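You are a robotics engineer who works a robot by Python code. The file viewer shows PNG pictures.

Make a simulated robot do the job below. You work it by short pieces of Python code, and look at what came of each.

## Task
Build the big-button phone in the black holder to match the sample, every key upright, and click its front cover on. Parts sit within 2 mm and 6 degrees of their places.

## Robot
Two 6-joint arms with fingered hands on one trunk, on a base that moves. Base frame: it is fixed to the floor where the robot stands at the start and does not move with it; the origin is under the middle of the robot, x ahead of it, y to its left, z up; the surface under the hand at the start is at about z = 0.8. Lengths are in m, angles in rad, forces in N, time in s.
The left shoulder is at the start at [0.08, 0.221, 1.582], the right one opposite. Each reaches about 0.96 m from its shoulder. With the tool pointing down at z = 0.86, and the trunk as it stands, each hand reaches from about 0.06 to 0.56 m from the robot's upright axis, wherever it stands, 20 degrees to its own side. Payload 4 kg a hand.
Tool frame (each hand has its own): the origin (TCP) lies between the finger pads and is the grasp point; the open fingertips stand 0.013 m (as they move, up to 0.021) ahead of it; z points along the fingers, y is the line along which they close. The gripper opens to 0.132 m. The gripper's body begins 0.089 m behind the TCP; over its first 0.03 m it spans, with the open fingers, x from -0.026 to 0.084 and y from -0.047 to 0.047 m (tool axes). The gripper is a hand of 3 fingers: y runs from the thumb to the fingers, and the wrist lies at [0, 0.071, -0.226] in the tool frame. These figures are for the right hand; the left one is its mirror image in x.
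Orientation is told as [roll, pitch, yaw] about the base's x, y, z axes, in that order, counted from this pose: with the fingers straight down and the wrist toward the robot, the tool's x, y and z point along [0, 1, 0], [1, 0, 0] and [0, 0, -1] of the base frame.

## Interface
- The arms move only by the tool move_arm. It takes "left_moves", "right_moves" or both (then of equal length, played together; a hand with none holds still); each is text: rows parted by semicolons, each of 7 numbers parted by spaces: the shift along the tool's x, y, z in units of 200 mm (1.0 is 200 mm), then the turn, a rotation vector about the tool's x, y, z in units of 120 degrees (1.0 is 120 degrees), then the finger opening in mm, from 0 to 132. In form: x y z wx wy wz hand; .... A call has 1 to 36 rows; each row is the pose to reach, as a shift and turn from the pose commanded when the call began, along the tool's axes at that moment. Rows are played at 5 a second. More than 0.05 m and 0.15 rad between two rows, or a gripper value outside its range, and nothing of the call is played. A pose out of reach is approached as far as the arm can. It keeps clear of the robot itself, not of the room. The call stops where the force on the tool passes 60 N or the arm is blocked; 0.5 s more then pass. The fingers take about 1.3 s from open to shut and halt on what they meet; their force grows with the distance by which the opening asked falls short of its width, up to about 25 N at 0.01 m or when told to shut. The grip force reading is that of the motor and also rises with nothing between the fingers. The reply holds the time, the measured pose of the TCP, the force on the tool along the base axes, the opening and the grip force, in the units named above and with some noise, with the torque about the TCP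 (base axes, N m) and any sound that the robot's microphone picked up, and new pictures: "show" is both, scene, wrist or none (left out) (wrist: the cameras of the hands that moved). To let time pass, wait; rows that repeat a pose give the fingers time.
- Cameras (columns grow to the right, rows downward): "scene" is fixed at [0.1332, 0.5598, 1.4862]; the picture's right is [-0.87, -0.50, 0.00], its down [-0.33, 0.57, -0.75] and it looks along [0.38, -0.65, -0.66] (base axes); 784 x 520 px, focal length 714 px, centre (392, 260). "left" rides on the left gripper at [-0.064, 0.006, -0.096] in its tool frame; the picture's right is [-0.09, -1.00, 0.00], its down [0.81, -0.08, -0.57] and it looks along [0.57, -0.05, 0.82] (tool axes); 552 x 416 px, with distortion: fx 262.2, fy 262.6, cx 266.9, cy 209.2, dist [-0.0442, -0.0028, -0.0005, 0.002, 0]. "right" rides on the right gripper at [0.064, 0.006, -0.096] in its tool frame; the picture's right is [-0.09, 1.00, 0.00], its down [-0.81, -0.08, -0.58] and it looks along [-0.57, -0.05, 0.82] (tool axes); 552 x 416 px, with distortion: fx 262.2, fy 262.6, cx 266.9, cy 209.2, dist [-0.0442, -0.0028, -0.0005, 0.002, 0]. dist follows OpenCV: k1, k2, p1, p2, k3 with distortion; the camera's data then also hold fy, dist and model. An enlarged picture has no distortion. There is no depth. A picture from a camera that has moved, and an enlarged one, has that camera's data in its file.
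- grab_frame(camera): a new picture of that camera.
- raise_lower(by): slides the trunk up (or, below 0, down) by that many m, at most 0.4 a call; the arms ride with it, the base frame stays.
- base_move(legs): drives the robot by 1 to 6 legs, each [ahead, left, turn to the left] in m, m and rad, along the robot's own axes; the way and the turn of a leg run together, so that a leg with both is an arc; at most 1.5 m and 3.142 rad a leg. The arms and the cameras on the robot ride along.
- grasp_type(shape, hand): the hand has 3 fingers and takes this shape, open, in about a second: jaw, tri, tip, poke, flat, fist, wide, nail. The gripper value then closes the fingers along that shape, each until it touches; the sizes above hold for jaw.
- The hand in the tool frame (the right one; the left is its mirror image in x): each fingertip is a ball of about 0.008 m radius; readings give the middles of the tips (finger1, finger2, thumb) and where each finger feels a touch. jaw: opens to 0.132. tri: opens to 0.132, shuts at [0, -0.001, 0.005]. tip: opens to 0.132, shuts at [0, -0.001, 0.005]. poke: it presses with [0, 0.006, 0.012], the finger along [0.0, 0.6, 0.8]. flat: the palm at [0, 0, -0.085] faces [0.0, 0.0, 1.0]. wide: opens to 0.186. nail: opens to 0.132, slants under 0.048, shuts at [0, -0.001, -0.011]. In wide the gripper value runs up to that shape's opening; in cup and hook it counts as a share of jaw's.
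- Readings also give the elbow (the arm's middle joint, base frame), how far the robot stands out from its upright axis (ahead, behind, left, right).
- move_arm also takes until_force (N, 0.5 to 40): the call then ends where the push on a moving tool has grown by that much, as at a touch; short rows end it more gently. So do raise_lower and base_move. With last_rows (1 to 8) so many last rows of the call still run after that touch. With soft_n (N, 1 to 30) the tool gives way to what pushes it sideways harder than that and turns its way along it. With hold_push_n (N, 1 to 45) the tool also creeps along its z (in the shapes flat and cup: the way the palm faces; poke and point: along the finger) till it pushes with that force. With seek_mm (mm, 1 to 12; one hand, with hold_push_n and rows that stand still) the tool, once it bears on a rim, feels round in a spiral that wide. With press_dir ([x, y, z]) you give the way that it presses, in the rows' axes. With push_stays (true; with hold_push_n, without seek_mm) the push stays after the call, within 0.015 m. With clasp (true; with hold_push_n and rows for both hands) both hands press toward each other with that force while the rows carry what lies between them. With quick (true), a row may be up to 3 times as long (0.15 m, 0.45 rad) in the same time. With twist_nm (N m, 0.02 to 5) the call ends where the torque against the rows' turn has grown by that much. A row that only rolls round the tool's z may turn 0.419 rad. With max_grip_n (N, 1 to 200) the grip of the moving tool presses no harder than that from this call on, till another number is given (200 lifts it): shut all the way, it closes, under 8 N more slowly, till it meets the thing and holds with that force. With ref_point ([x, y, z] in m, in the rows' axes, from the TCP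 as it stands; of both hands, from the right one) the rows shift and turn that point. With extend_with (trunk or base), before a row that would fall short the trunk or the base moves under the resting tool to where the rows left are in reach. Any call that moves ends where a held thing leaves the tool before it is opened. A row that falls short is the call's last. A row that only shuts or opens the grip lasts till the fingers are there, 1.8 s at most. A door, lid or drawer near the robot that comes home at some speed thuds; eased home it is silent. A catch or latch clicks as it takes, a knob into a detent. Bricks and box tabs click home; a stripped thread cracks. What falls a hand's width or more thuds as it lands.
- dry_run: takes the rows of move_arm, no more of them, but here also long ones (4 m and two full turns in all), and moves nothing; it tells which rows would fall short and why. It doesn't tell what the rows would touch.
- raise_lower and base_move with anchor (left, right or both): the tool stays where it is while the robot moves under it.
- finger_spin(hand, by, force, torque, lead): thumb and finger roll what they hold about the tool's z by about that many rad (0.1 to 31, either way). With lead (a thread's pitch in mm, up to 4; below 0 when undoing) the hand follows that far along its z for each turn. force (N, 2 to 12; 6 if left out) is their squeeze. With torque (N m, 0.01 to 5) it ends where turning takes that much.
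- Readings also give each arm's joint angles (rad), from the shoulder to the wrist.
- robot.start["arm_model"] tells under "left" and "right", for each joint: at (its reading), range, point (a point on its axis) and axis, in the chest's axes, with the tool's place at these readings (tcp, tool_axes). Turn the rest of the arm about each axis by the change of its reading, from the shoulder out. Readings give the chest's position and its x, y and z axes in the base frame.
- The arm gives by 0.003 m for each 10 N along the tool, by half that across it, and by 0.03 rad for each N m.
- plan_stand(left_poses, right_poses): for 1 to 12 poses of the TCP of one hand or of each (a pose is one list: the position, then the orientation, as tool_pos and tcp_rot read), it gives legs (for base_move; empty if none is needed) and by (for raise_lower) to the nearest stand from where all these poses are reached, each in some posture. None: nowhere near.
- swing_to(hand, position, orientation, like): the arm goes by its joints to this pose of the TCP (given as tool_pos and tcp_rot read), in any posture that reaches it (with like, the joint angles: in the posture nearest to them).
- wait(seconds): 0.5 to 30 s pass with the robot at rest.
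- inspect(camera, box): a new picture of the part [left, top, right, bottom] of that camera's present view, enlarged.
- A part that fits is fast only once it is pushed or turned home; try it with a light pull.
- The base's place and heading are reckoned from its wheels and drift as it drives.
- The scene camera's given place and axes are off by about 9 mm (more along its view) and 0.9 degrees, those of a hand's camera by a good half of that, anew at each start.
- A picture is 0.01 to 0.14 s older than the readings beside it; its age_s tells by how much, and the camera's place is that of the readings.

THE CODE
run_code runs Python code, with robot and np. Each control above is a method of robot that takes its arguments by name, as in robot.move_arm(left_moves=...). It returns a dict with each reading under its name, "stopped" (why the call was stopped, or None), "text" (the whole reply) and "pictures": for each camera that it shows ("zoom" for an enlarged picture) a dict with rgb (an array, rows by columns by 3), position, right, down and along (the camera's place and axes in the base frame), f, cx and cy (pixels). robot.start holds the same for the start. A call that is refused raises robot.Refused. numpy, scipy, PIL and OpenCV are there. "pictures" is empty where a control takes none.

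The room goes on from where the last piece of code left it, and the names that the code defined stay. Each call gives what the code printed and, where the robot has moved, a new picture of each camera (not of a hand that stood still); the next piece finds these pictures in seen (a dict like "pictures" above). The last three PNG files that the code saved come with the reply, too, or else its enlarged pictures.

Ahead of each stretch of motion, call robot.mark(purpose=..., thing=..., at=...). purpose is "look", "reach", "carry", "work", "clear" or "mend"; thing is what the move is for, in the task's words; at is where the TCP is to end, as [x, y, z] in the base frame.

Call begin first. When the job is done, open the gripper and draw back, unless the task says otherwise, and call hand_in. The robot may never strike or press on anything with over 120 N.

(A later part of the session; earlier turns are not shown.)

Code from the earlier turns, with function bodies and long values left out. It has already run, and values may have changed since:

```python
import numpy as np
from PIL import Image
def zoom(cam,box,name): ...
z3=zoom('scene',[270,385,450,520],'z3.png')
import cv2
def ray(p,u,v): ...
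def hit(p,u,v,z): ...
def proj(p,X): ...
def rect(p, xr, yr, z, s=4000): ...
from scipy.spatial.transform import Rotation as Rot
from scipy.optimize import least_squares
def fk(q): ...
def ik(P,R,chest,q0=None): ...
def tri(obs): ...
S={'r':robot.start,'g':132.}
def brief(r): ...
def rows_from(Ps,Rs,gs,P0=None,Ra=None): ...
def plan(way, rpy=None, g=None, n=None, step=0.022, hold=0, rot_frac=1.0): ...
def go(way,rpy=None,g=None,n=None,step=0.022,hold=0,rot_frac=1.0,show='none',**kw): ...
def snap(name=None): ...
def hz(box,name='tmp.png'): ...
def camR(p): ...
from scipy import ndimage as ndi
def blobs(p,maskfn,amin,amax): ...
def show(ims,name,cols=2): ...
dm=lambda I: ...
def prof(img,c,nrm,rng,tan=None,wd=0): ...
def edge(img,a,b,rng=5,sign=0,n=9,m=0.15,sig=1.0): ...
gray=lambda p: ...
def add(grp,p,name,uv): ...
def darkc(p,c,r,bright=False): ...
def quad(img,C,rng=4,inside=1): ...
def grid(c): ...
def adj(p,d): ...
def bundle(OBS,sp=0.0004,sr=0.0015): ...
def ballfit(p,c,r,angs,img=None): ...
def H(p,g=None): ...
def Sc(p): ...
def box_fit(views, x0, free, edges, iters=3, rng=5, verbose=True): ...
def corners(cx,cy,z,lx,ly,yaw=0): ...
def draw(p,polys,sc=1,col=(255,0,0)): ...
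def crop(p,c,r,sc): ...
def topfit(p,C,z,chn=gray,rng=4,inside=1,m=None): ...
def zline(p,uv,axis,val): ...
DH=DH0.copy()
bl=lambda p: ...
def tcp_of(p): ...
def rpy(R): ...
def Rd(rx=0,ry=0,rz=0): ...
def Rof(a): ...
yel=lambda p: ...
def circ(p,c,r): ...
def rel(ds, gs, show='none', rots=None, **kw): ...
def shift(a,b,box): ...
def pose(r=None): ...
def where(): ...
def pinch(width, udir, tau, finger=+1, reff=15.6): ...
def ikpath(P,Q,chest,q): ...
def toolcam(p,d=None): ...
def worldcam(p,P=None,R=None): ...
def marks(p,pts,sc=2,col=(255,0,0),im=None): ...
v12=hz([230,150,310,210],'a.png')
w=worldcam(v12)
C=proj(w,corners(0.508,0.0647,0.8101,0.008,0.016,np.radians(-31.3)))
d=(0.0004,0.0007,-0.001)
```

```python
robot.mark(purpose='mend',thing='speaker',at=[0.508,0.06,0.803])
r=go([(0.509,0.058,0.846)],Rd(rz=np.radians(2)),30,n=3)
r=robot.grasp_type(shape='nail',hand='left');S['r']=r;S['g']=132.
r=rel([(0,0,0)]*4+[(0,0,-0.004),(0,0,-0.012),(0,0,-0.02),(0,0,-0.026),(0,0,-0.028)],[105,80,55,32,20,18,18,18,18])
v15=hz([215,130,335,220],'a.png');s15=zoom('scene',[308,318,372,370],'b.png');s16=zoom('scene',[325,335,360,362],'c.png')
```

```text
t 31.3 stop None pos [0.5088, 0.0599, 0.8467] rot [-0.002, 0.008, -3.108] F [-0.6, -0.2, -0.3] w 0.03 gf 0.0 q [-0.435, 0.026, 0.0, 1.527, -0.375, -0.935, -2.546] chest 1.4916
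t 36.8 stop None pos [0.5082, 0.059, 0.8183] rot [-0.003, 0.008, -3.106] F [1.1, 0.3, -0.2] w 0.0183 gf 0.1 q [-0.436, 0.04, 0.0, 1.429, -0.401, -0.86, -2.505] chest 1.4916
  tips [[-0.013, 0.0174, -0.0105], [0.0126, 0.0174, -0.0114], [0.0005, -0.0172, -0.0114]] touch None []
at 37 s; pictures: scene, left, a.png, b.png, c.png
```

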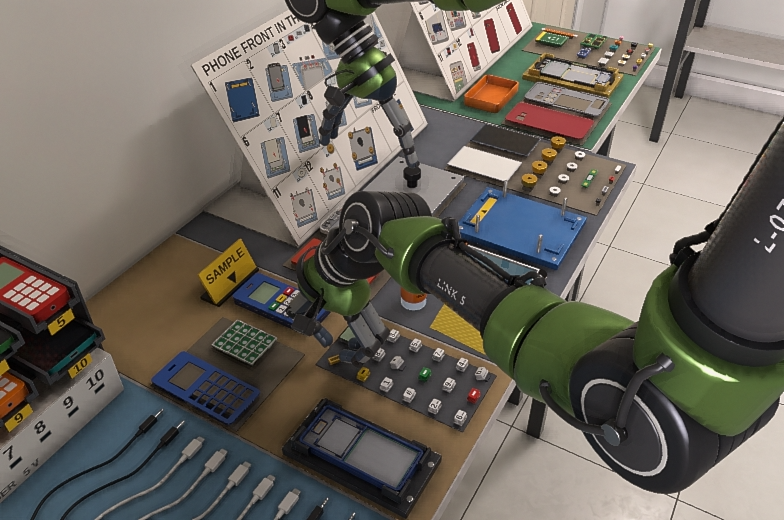

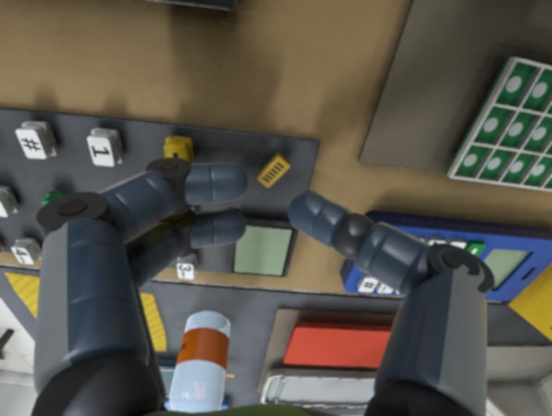

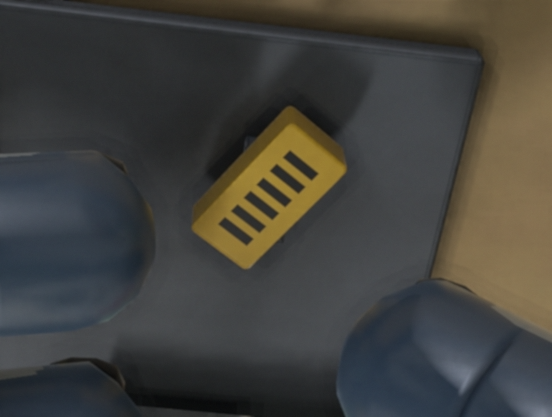

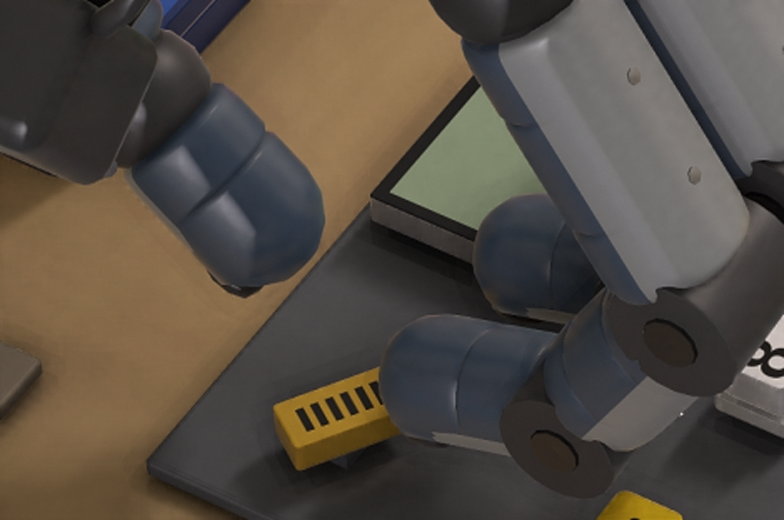

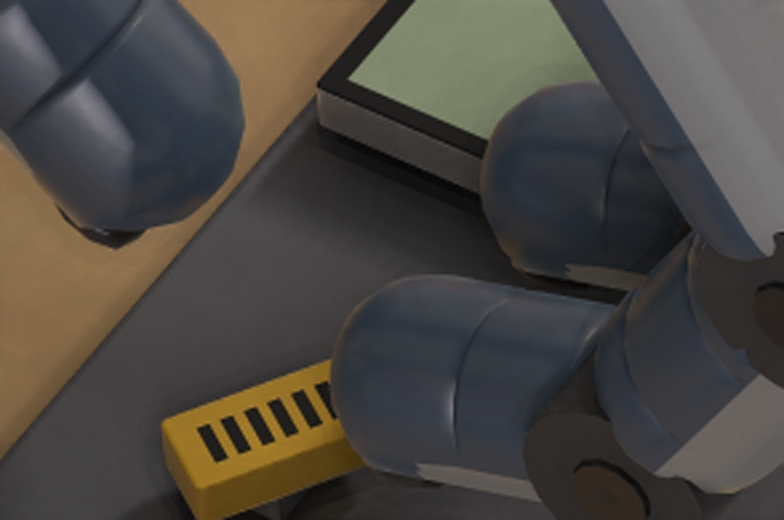

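```python
a=zoom('scene',[316,334,338,350],'a.png');b=zoom('scene',[326,343,356,365],'b.png')
c=hz([285,175,375,250],'c.png');d=hz([175,150,265,255],'d.png')
P,R=pose();tips=np.array([[-0.0121,0.0172,-0.011],[0.0121,0.0172,-0.011],[0,-0.0174,-0.0114]])
def gridlines(x):
    L=[]
    for y in np.arange(-0.05,0.0501,0.005):L.append([[x,y,-0.04],[x,y,0.005]])
    for z in np.arange(-0.04,0.0051,0.005):L.append([[x,-0.05,z],[x,0.05,z]])
    return np.array(L)
ps=Sc(s15);q=toolcam(c)
im1=draw(ps,[circ(ps,P+R@t,r) for t,r in zip(tips,[.008,.008,.009])],2)
Image.fromarray(im1).save('e.png')
show([a,b,c,d],'f.png')
q=toolcam(c)
def onx(q,u,v,x):
    o,d=ray(q,u,v);return o+d*(x-o[0])/d[0]
```

```text
at 37 s; pictures: d.png, e.png, f.png
```

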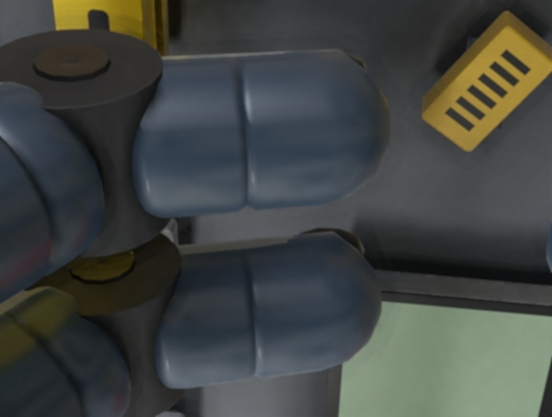

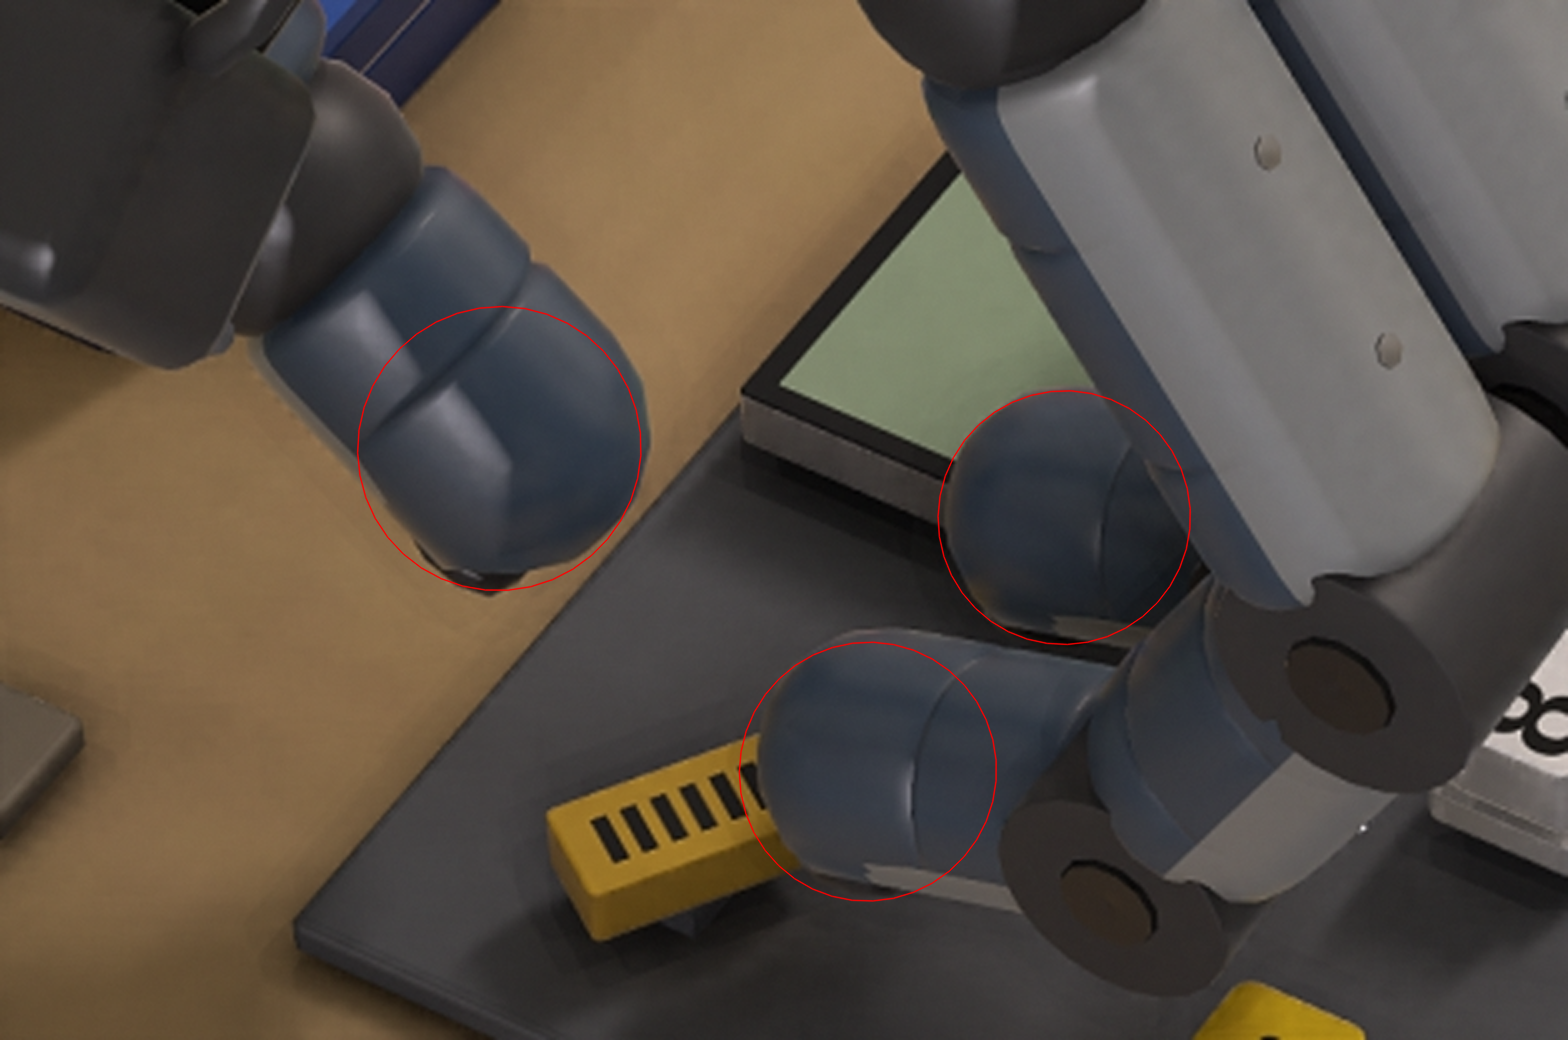

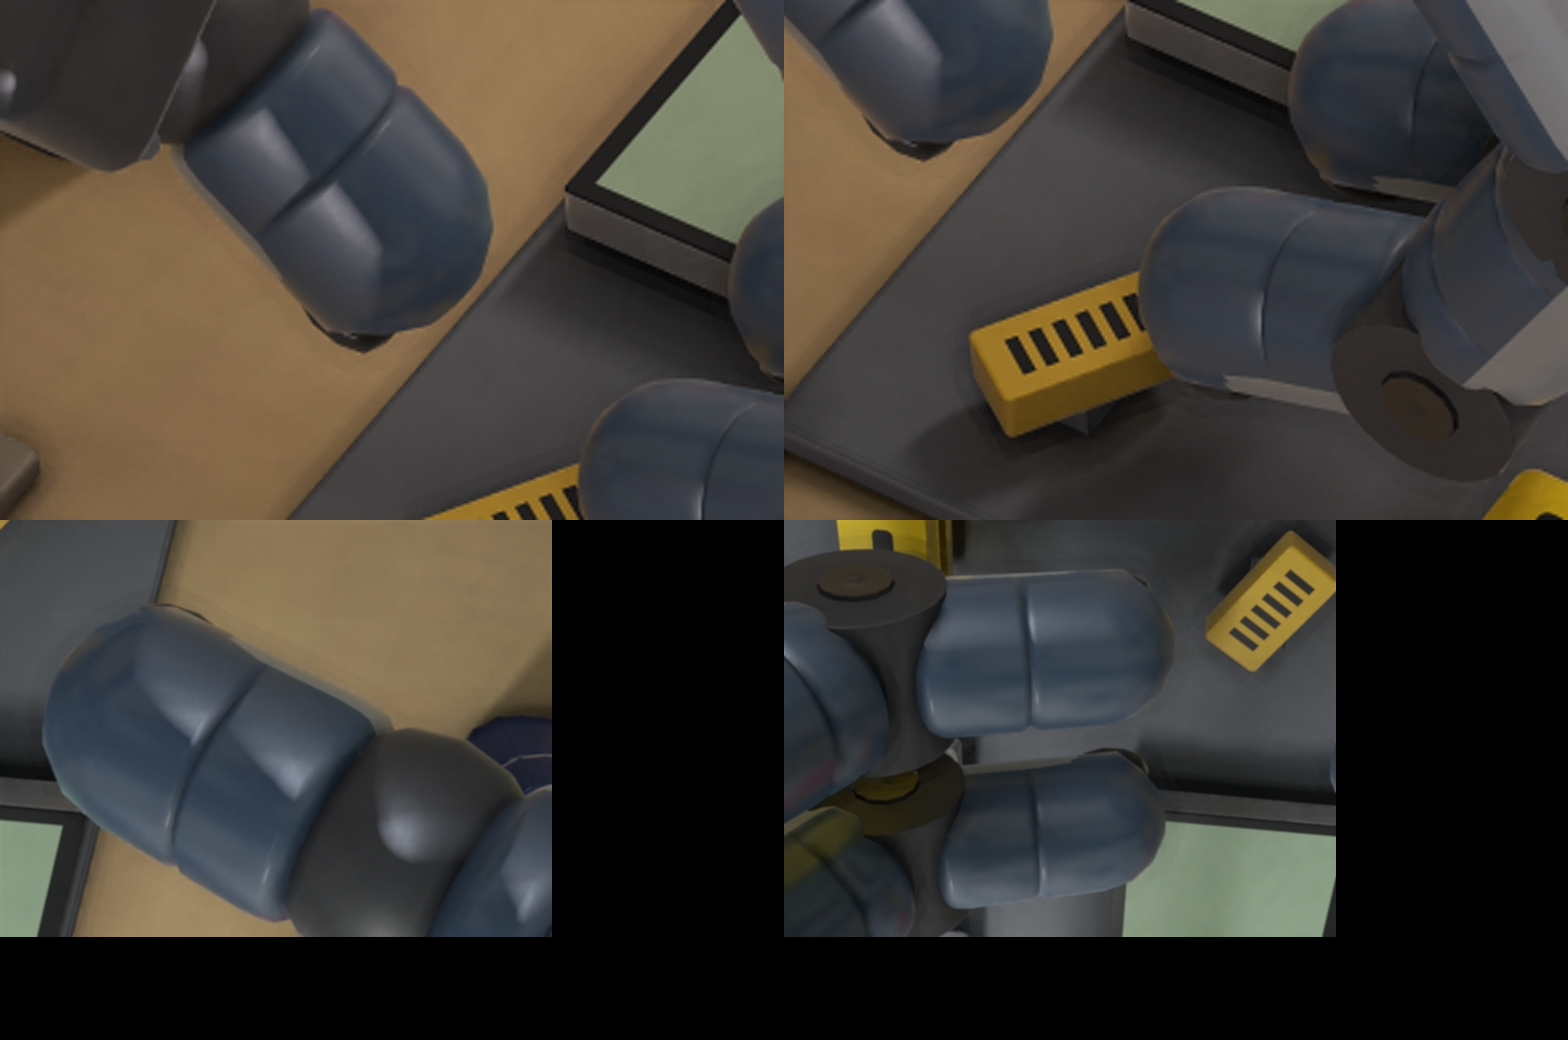

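```python
w=worldcam(v15)
c,e,W=topfit(w,[(191,229),(291,120),(348,170),(247,270)],0.8101,yel,rng=4)
ang=np.degrees(np.arctan2(*(W[1]-W[0]+W[2]-W[3])[[1,0]]));print(c,e,ang)
rz=np.radians(ang-90+40);Q=Rd(rz=rz);print(np.degrees(rz))
T=c-Q@np.array([-0.0062,-0.0005,0]);T[2]=0.8046;print(T)
r=go([(T[0],T[1],0.815),T],Q,7,n=5,hold=1)
v16=hz([230,160,310,220],'a.png');s16=zoom('scene',[318,340,378,385],'b.png')
w=worldcam(v16);Image.fromarray(draw(w,[W],2)).save('a.png')
```

```text
[0.5095 0.0663 0.8101] [16.04  8.13 16.08  8.14] 56.18639201487509
6.186392014875089
[0.5097 0.0601 0.8046]
t 38.4 stop None pos [0.5087, 0.0602, 0.8052] rot [0.0, -0.003, -3.033] F [0.3, -0.2, 0.0] w 0.0072 gf 0.1 q [-0.442, 0.063, 0.0, 1.365, -0.459, -0.86, -2.389] chest 1.4916
at 38 s; pictures: scene, left, b.png, a.png
```

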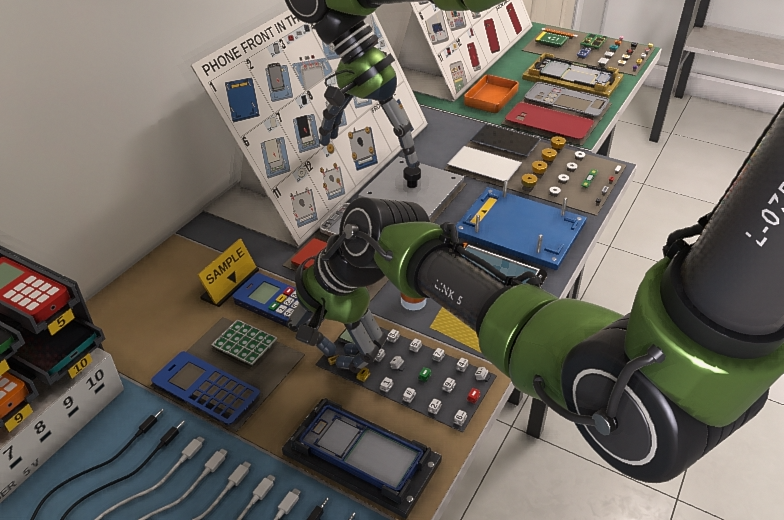

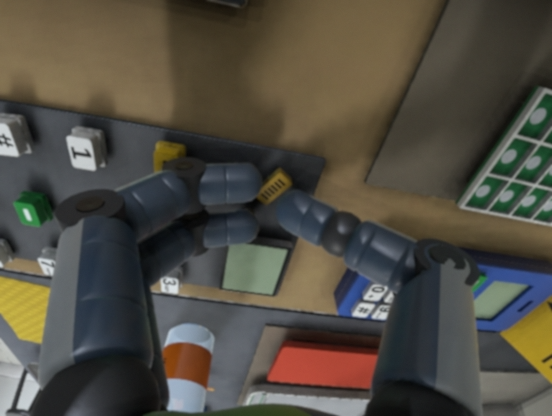

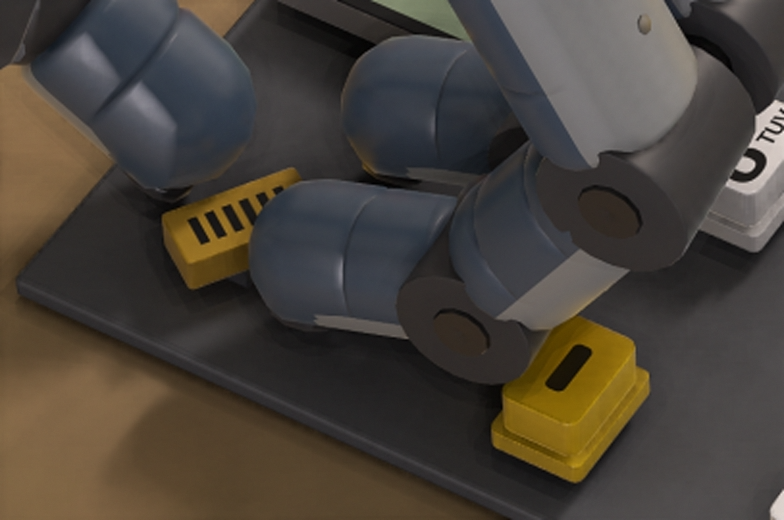

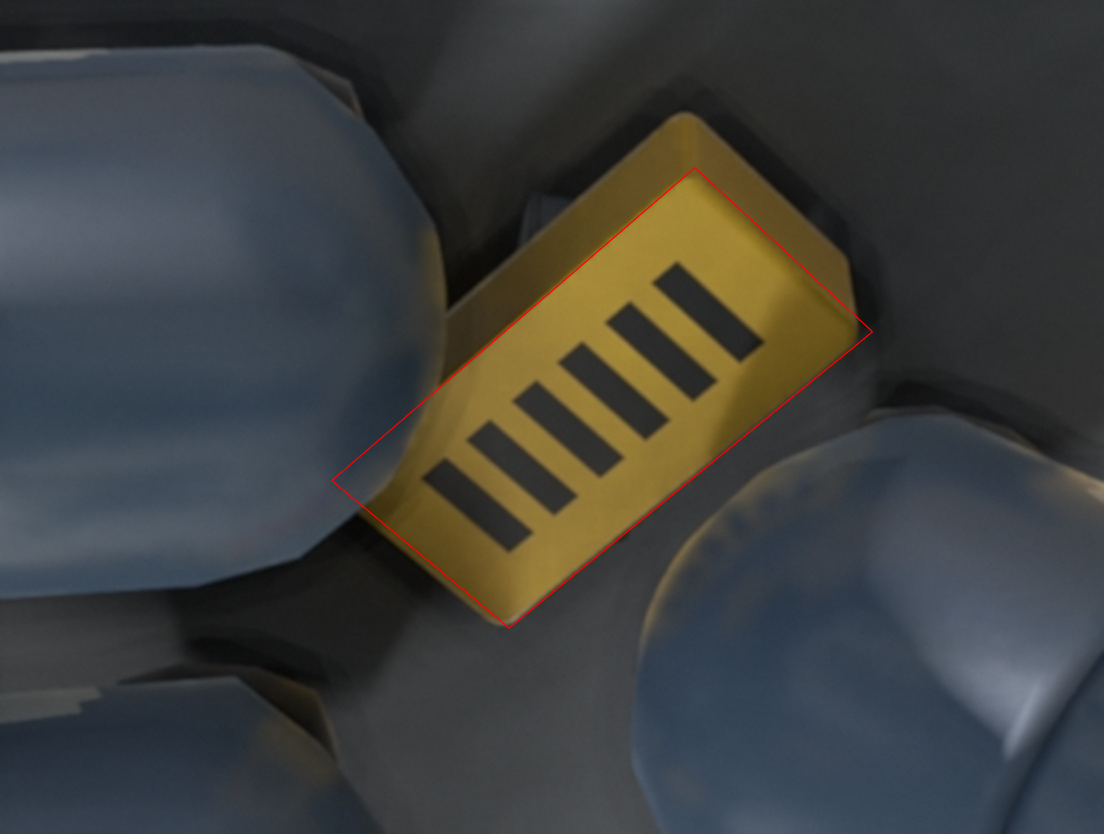

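```python
d=(0.0007,0,-0.0006)
r=rel([d,d],[7,0],max_grip_n=4)
v17=hz([230,160,310,220],'a.png');s17=zoom('scene',[318,340,362,375],'b.png')
```

```text
t 39.5 stop None pos [0.5089, 0.0607, 0.8035] rot [0.0, -0.003, -3.033] F [0.1, 0.3, 0.1] w 0.0 gf 2.4 q [-0.44, 0.063, 0.0, 1.361, -0.459, -0.859, -2.389] chest 1.4916
  tips [[-0.0123, 0.0091, -0.01], [0.012, 0.006, -0.0116], [-0.0004, -0.0075, -0.012]] touch [[-0.0072, 0.0033, -0.0032], None, [-0.0042, -0.0041, -0.0051]] []
at 40 s; pictures: scene, left, a.png, b.png
```

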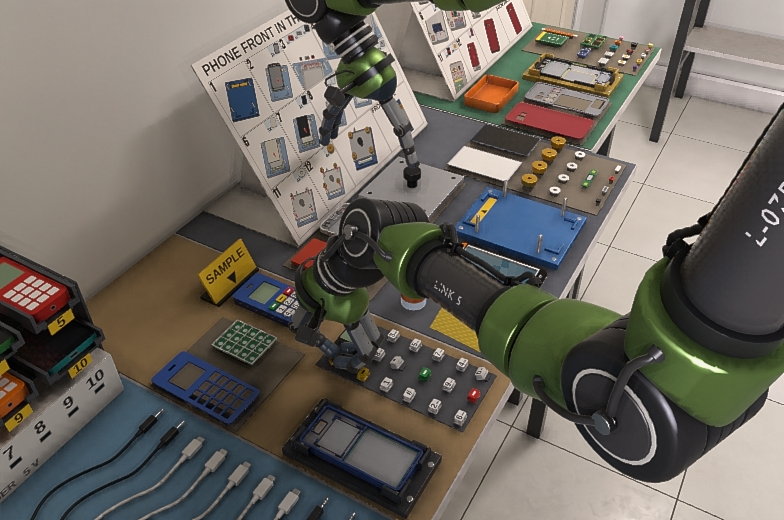

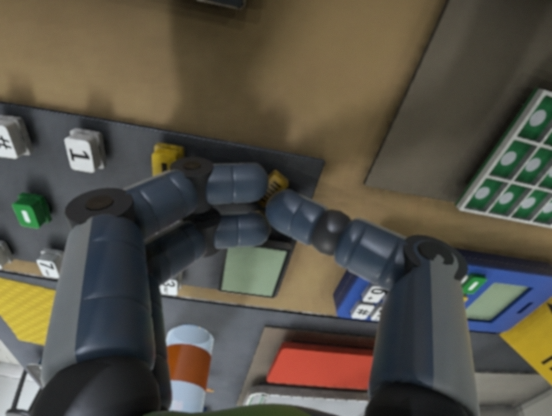

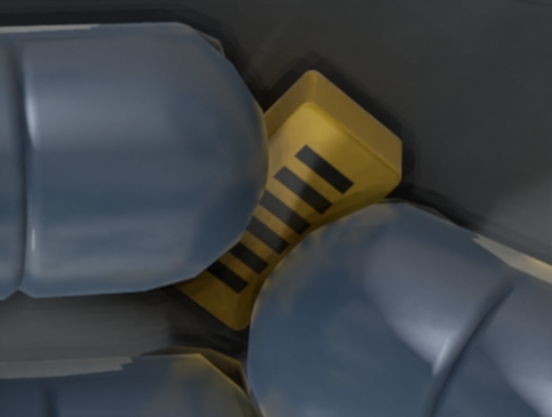

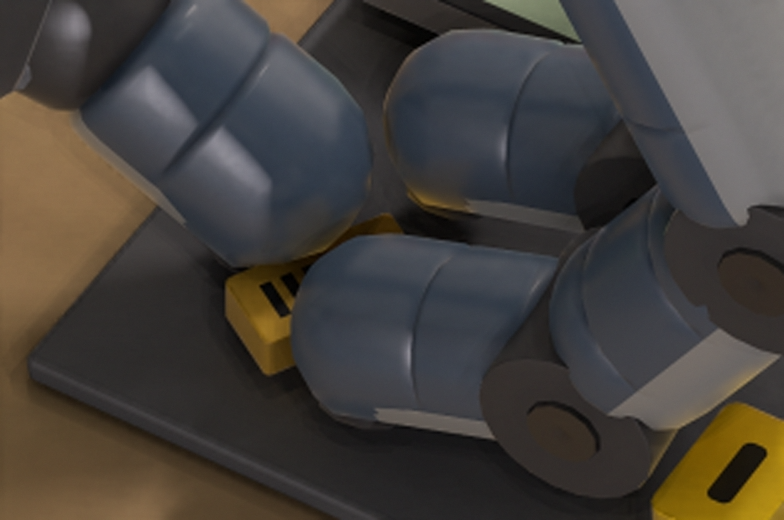

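```python
robot.mark(purpose='carry',thing='speaker',at=[0.4616,0.1682,0.825])
r=rel([(0,0,0.002),(0,0,0.005),(0,0,0.008)],[0,0,0])
v18=hz([230,160,310,220],'a.png');s18=zoom('scene',[318,335,362,370],'b.png')
```

```text
t 40.6 stop None pos [0.5097, 0.0583, 0.8114] rot [0.0, -0.003, -3.033] F [-0.8, -0.5, 0.5] w 0.0 gf 3.2 q [-0.442, 0.059, 0.0, 1.388, -0.452, -0.88, -2.402] chest 1.4916
  tips [[-0.0123, 0.0091, -0.01], [0.0118, 0.0052, -0.0121], [-0.0004, -0.0069, -0.0116]] touch [[-0.0066, 0.0037, -0.0028], None, [-0.0046, -0.0039, -0.0043]] []
at 41 s; pictures: scene, left, a.png, b.png
```

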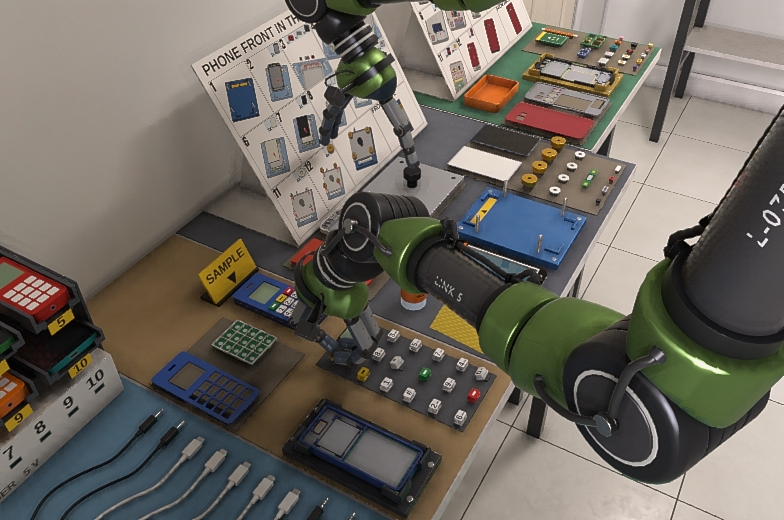

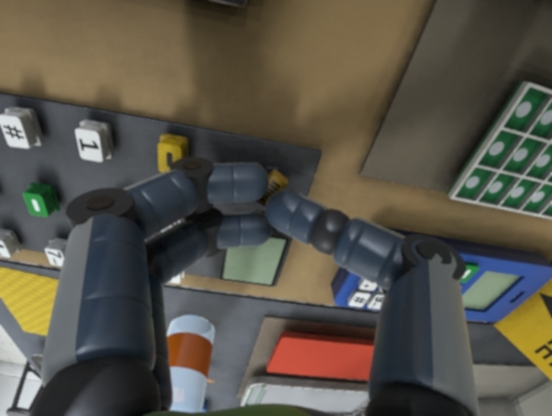

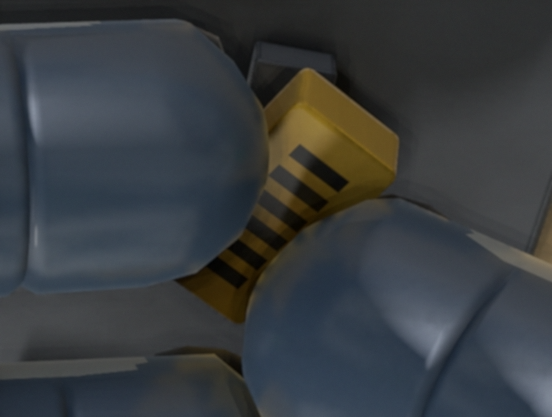

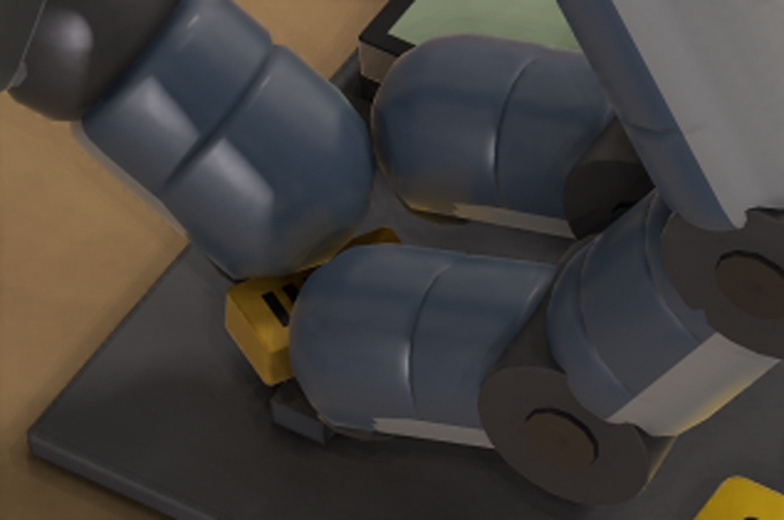

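```python
Q=Rd(rz=np.radians(40))
T=np.array([0.4622,0.1675,0])-Q@np.array([-0.0066,-0.0005,0]);T[2]=0.833;print(T)
P,R=pose()
r=go([P+[0,0,0.035],T+[0,0,0.02],T],Q,0,n=10,hold=1);print(r['left_fingertips'],r.get('left_touch'))
v19=hz([230,150,310,220],'a.png');s19=zoom('scene',[295,388,355,438],'b.png');v19w=hz([150,90,390,270],'c.png')
```

```text
[0.4661 0.1621 0.833 ]
t 43.0 stop None pos [0.4649, 0.1643, 0.8324] rot [-0.003, -0.002, -2.449] F [-0.4, 1.0, -0.1] w 0.0 gf 3.0 q [-0.302, -0.089, 0.0, 1.613, -0.625, -1.176, -2.004] chest 1.4916
[[-0.0122, 0.0074, -0.0107], [0.0118, 0.0052, -0.0121], [-0.0001, -0.008, -0.0119]] [[-0.0072, 0.0023, -0.0025], None, [-0.005, -0.0061, -0.0013]]
at 43 s; pictures: scene, left, a.png, b.png, c.png
```

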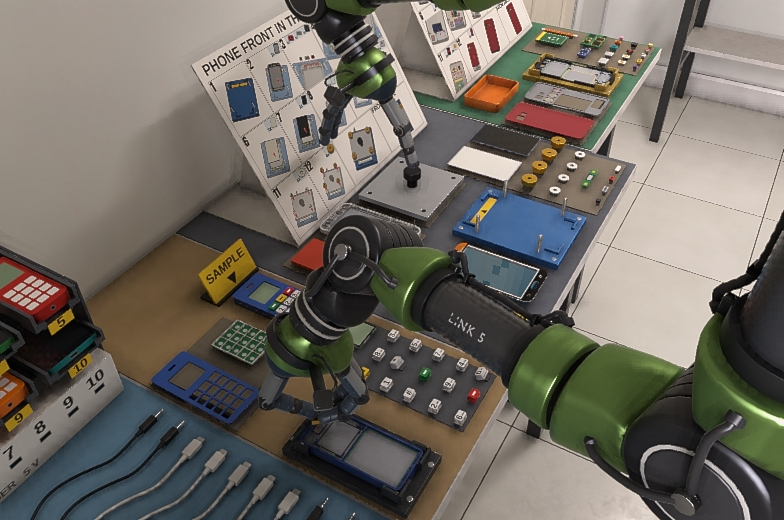

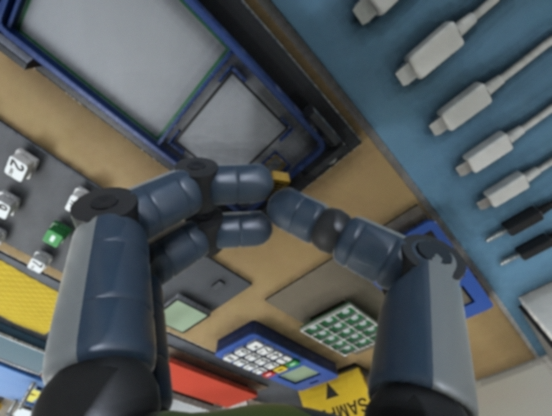

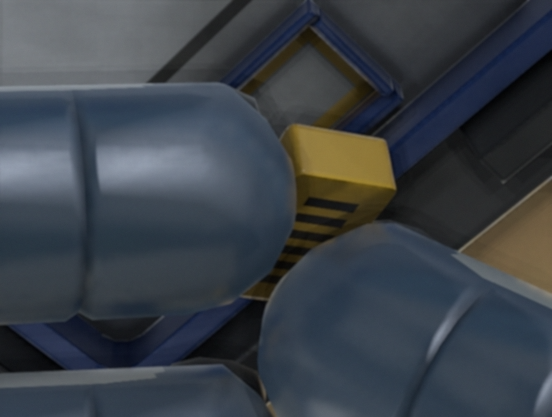

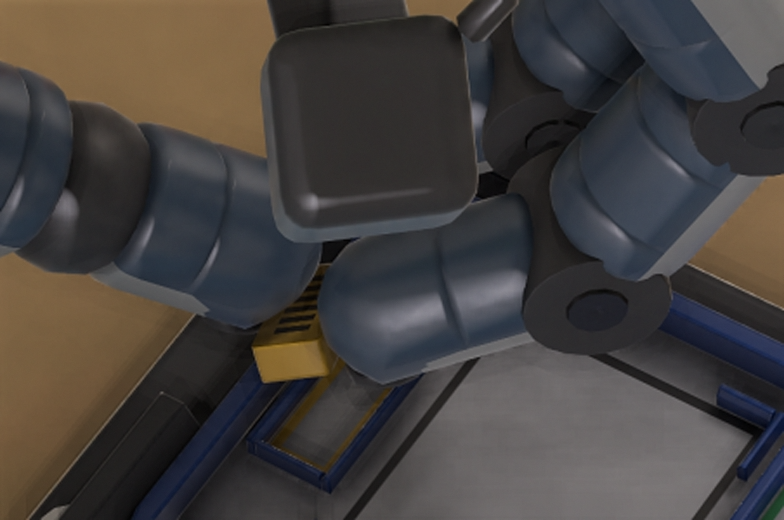

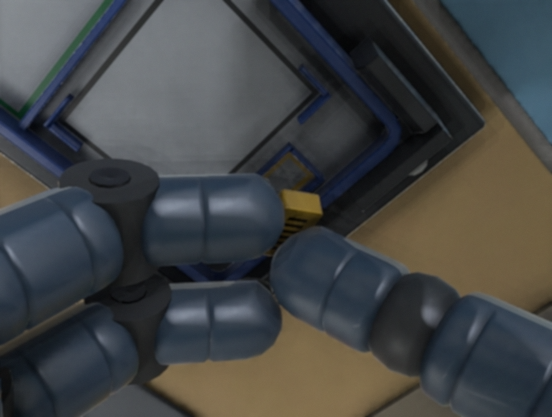

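```python
ZF=0.82
SEAT=corners(0.43515,0.1685,ZF,0.032,0.040)
def moved(p,d):
    q=dict(p);q['position']=p['position']+d[:3];M=Rot.from_rotvec(d[3:]).as_matrix()
    # turn about the tool point so that the two parts of d stay independent
    c=p.get('pivot',p['position']);q['position']=c+d[:3]+M@(p['position']-c)
    for k in('right','down','along'):q[k]=M@p[k]
    return q
def localize(views,segs,P,R,d0=np.zeros(6),rng=10,sp=0.002,sr=0.003,dbg=None,thr=2.0):
    # views: hand pictures at one pose; segs: (A,B,channel,inside point). Returns the tool pose in the model's frame.
    cams=[worldcam(v,P,R) for v in views]
    for c in cams:c['pivot']=P
    d=np.array(d0,float)
    for it,rg in enumerate([rng,max(3,rng/2.5),2.5]):
        M=[]
        for k,c in enumerate(cams):
            q=moved(c,d);imgs={}
            for A,B,chn,ins in segs:
                if chn not in imgs:imgs[chn]=chn(q)
                a,b,i=proj(q,np.array([A,B,ins]));t=b-a
                if np.linalg.norm(t)<8:continue
                sg=np.sign(np.array([t[1],-t[0]])@(i-a))
                E=edge(imgs[chn],a,b,rg,sg,n=int(np.clip(np.linalg.norm(t)/12,3,25)),m=0.1)
                E=E[E[:,2]>thr]
                if len(E):M.append((k,A,B,E))
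        def f(x):
            qs=[moved(c,x) for c in cams];res=[]
            for k,A,B,E in M:
                a,b=proj(qs[k],np.array([A,B]));t=(b-a)/np.linalg.norm(b-a)
                e=(E[:,:2]-a)@np.array([t[1],-t[0]])/0.5
                res+=list(np.sign(e)*np.sqrt(np.log1p(e**2)))
            return np.r_[res,x[:3]/sp,x[3:]/sr]
        s=least_squares(f,d,x_scale=1e-3);d=s.x
    r=s.fun[:-6];sd=np.sqrt(np.diag(np.linalg.inv(s.jac.T@s.jac)))
    print('  loc: n',len(r),'inliers',int((np.abs(r)<1.2).sum()),'d mm',(d[:3]*1e3).round(2),'mrad',(d[3:]*1e3).round(1),'sd',(sd[:3]*1e3).round(2))
    if dbg:
        ims=[]
        for k,c in enumerate(cams):
            im=draw(moved(c,d),[[A,B] for A,B,_,_ in segs],1)
            for kk,A,B,E in M:
                if kk==k:
                    for u,v,_ in E:cv2.circle(im,(int(round(u)),int(round(v))),1,(0,255,0),-1)
            ims.append(im)
        show(ims,dbg)
    return P+d[:3],Rot.from_rotvec(d[3:]).as_matrix()@R
def rectsegs(C,chn,bright_inside=True):
    c=C.mean(0);out=[]
    for i in range(4):
        A,B=C[i],C[(i+1)%4];m=(A+B)/2
        out.append((A,B,chn,c if bright_inside else 2*m-c))
    return out
red=lambda p:p['rgb'].astype(float)[...,0]
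pz3=Sc(z3);c,e,W=topfit(pz3,proj(pz3,corners(0.3796,0.1685,ZF,0.0657,0.0508)),ZF,red,rng=4);print('bay',c,e,W)
BAY=corners(0.3796,0.1685,ZF,0.0657,0.0508)
SEGS=rectsegs(SEAT,red)+[s for i,s in enumerate(rectsegs(BAY,red)) if i in(0,1)]
P,R=pose()
vb=hz([60,0,300,180],'d.png')
Pw,Rw=localize([v19w,vb],SEGS,P,R,rng=12,dbg='a.png')
def partfit(obs,x0,prior=None):
    # obs: (camera, point in part frame, u, v)
    def f(x):
        M=Rot.from_rotvec(x[3:]).as_matrix()
        return np.concatenate([proj(c,x[:3]+M@np.array(X))[0]-[u,v] for c,X,u,v in obs])
    s=least_squares(f,x0,x_scale=1e-3);print('  res',s.fun.round(1));return s.x
hc=worldcam(v19,Pw,Rw);ps=Sc(s19);a,b,h=0.0039,0.0079,0.002
obs=[(hc,(-a,b,h),297,173),(hc,(a,b,h),396,189),(hc,(-a,b,-h),290,125),(hc,(a,b,-h),387,140),(hc,(-a,-b,h),243,295),
     (ps,(a,b,h),252,346),(ps,(-a,b,h),324,339),(ps,(a,b,-h),263,383),(ps,(-a,b,-h),335,376),(ps,(a,-b,h),318,265)]
x=partfit(obs,np.r_[0.4616,0.1685,0.836,0.4,0,0.4]);print(x[:3],np.degrees(x[3:]),np.degrees(Rot.from_rotvec(x[3:]).as_euler('xyz')),'in tool',Rw.T@(x[:3]-Pw))
def boxpolys(x,lx,ly,h):
    M=Rot.from_rotvec(x[3:]).as_matrix();return [x[:3]+corners(0,0,z,lx,ly)@M.T for z in(h/2,-h/2)]
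show([draw(hc,boxpolys(x,.008,.016,.004)),draw(ps,boxpolys(x,.008,.016,.004))],'b.png')
```

```text
bay [0.3791 0.1752 0.82  ] [43.73 64.93 84.19 76.38] [[0.4115 0.187  0.82  ]
 [0.4116 0.1433 0.82  ]
 [0.3467 0.1432 0.82  ]
 [0.3467 0.2274 0.82  ]]
  loc: n 85 inliers 80 d mm [ 0.41 -1.42 -0.76] mrad [-1.1  3.9  0.6] sd [0.03 0.11 0.11]
  res [  0.9  -0.3   2.6  -2.6  -0.3   1.7   1.8   1.4 -25.7   0.3   2.6   4.3  -1.9   1.5   1.9  -1.3  -2.7  -4.  -28.3   5.9]
[0.4626 0.169  0.8355] [16.7037 20.2262 24.2035] [21.017  15.7244 27.5659] in tool [-0.0065 -0.0018 -0.0038]
at 43 s; pictures: d.png, a.png, b.png
```

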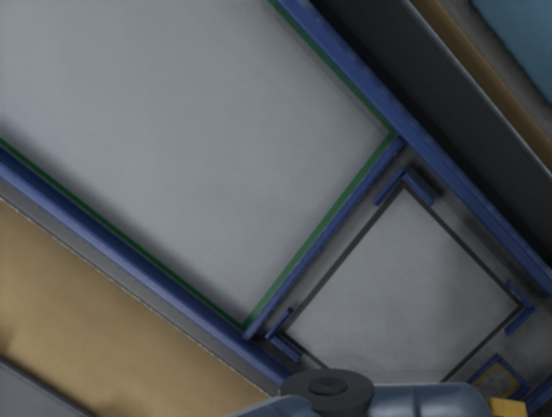

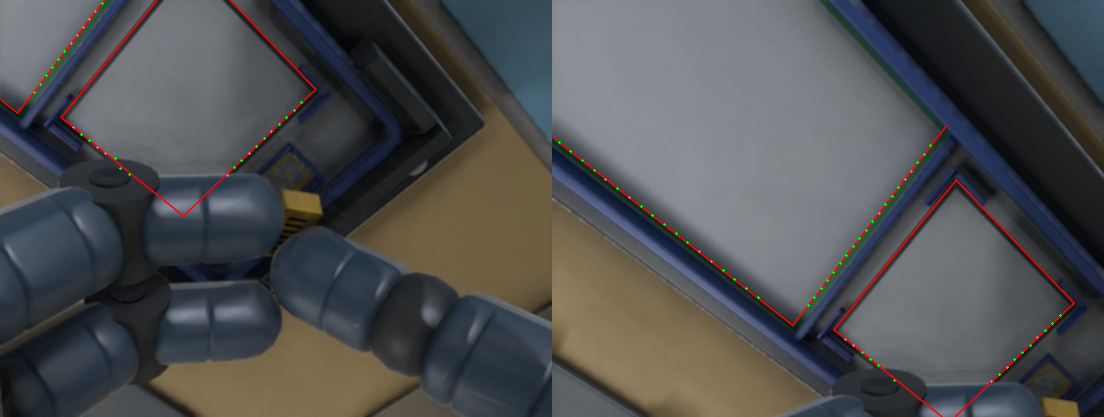

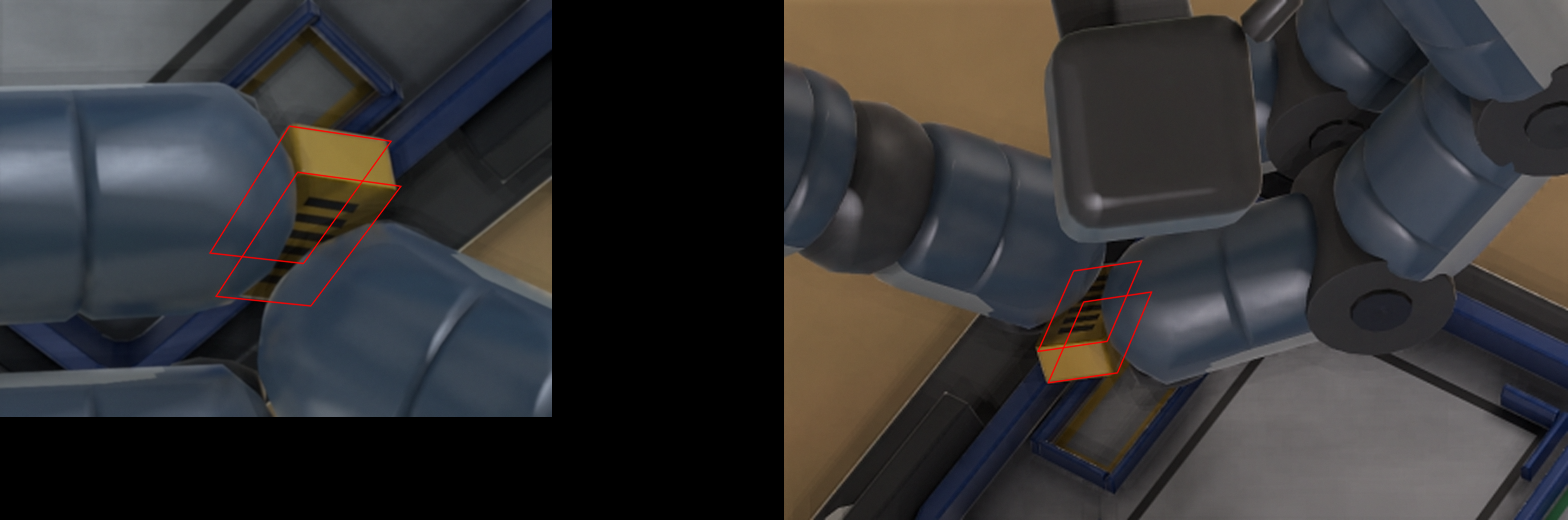

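```python
BAY=corners(0.3791,0.1685,ZF,0.0649,0.0506)
SEGS=rectsegs(SEAT,red)+rectsegs(BAY,red)
def coarse(views,segs,P,R,span=0.003,step=0.0005,zs=(-0.001,0,0.001)):
    pre=[]
    for v in views:
        c=worldcam(v,P,R);G={}
        for A,B,chn,ins in segs:
            if chn not in G:
                g=ndi.gaussian_filter(chn(c),1.5);G[chn]=(np.gradient(g,axis=1),np.gradient(g,axis=0))
            a,b,i=proj(c,np.array([A,B,ins]));t=(b-a)/np.linalg.norm(b-a);n=np.array([t[1],-t[0]]);n*=np.sign(n@(i-a))
            k=int(np.clip(np.linalg.norm(b-a)/12,3,20));X=A+np.linspace(.1,.9,k)[:,None]*(B-A)
            pre.append((c,X,np.clip(G[chn][0]*n[0]+G[chn][1]*n[1],-6,6)))
    best=(-1e9,None);ax=np.arange(-span,span+1e-9,step)
    Dd=np.array([[x,y,z] for x in ax for y in ax for z in zs]);sc_=np.zeros(len(Dd))
    for c,X,G in pre:
        uv=proj(c,(X[None]-Dd[:,None]).reshape(-1,3));sc_+=ndi.map_coordinates(G,[uv[:,1],uv[:,0]],order=1).reshape(len(Dd),-1).sum(1)
    return np.r_[Dd[np.argmax(sc_)],0,0,0]
P,R=pose();d0=coarse([v19w,vb],SEGS,P,R);print(d0)
Pw,Rw=localize([v19w,vb],SEGS,P,R,d0,rng=5,dbg='a.png')
w=worldcam(v12);cc=np.mean([hit(w,u/2,v/2,0.8101) for u,v in [(655,153),(746,219),(448,383),(538,448)]],0)
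b4=np.array([hit(w,u/2,v/2,0.8101) for u,v in [(655,153),(746,219),(538,448),(448,383)]]);print('bars',np.linalg.norm(b4-np.roll(b4,1,0),axis=1))
hc=worldcam(v19,Pw,Rw)
show([crop(hc,(320,215),100,4),crop(ps,(298,325),100,4)],'b.png')
```

```text
[-0.0005 -0.0005  0.001   0.      0.      0.    ]
  loc: n 142 inliers 133 d mm [-0.44 -0.03  2.06] mrad [-1.9  0.4 -1.2] sd [0.03 0.04 0.1 ]
bars [0.0113 0.004  0.0114 0.0041]
at 43 s; pictures: a.png, b.png
```

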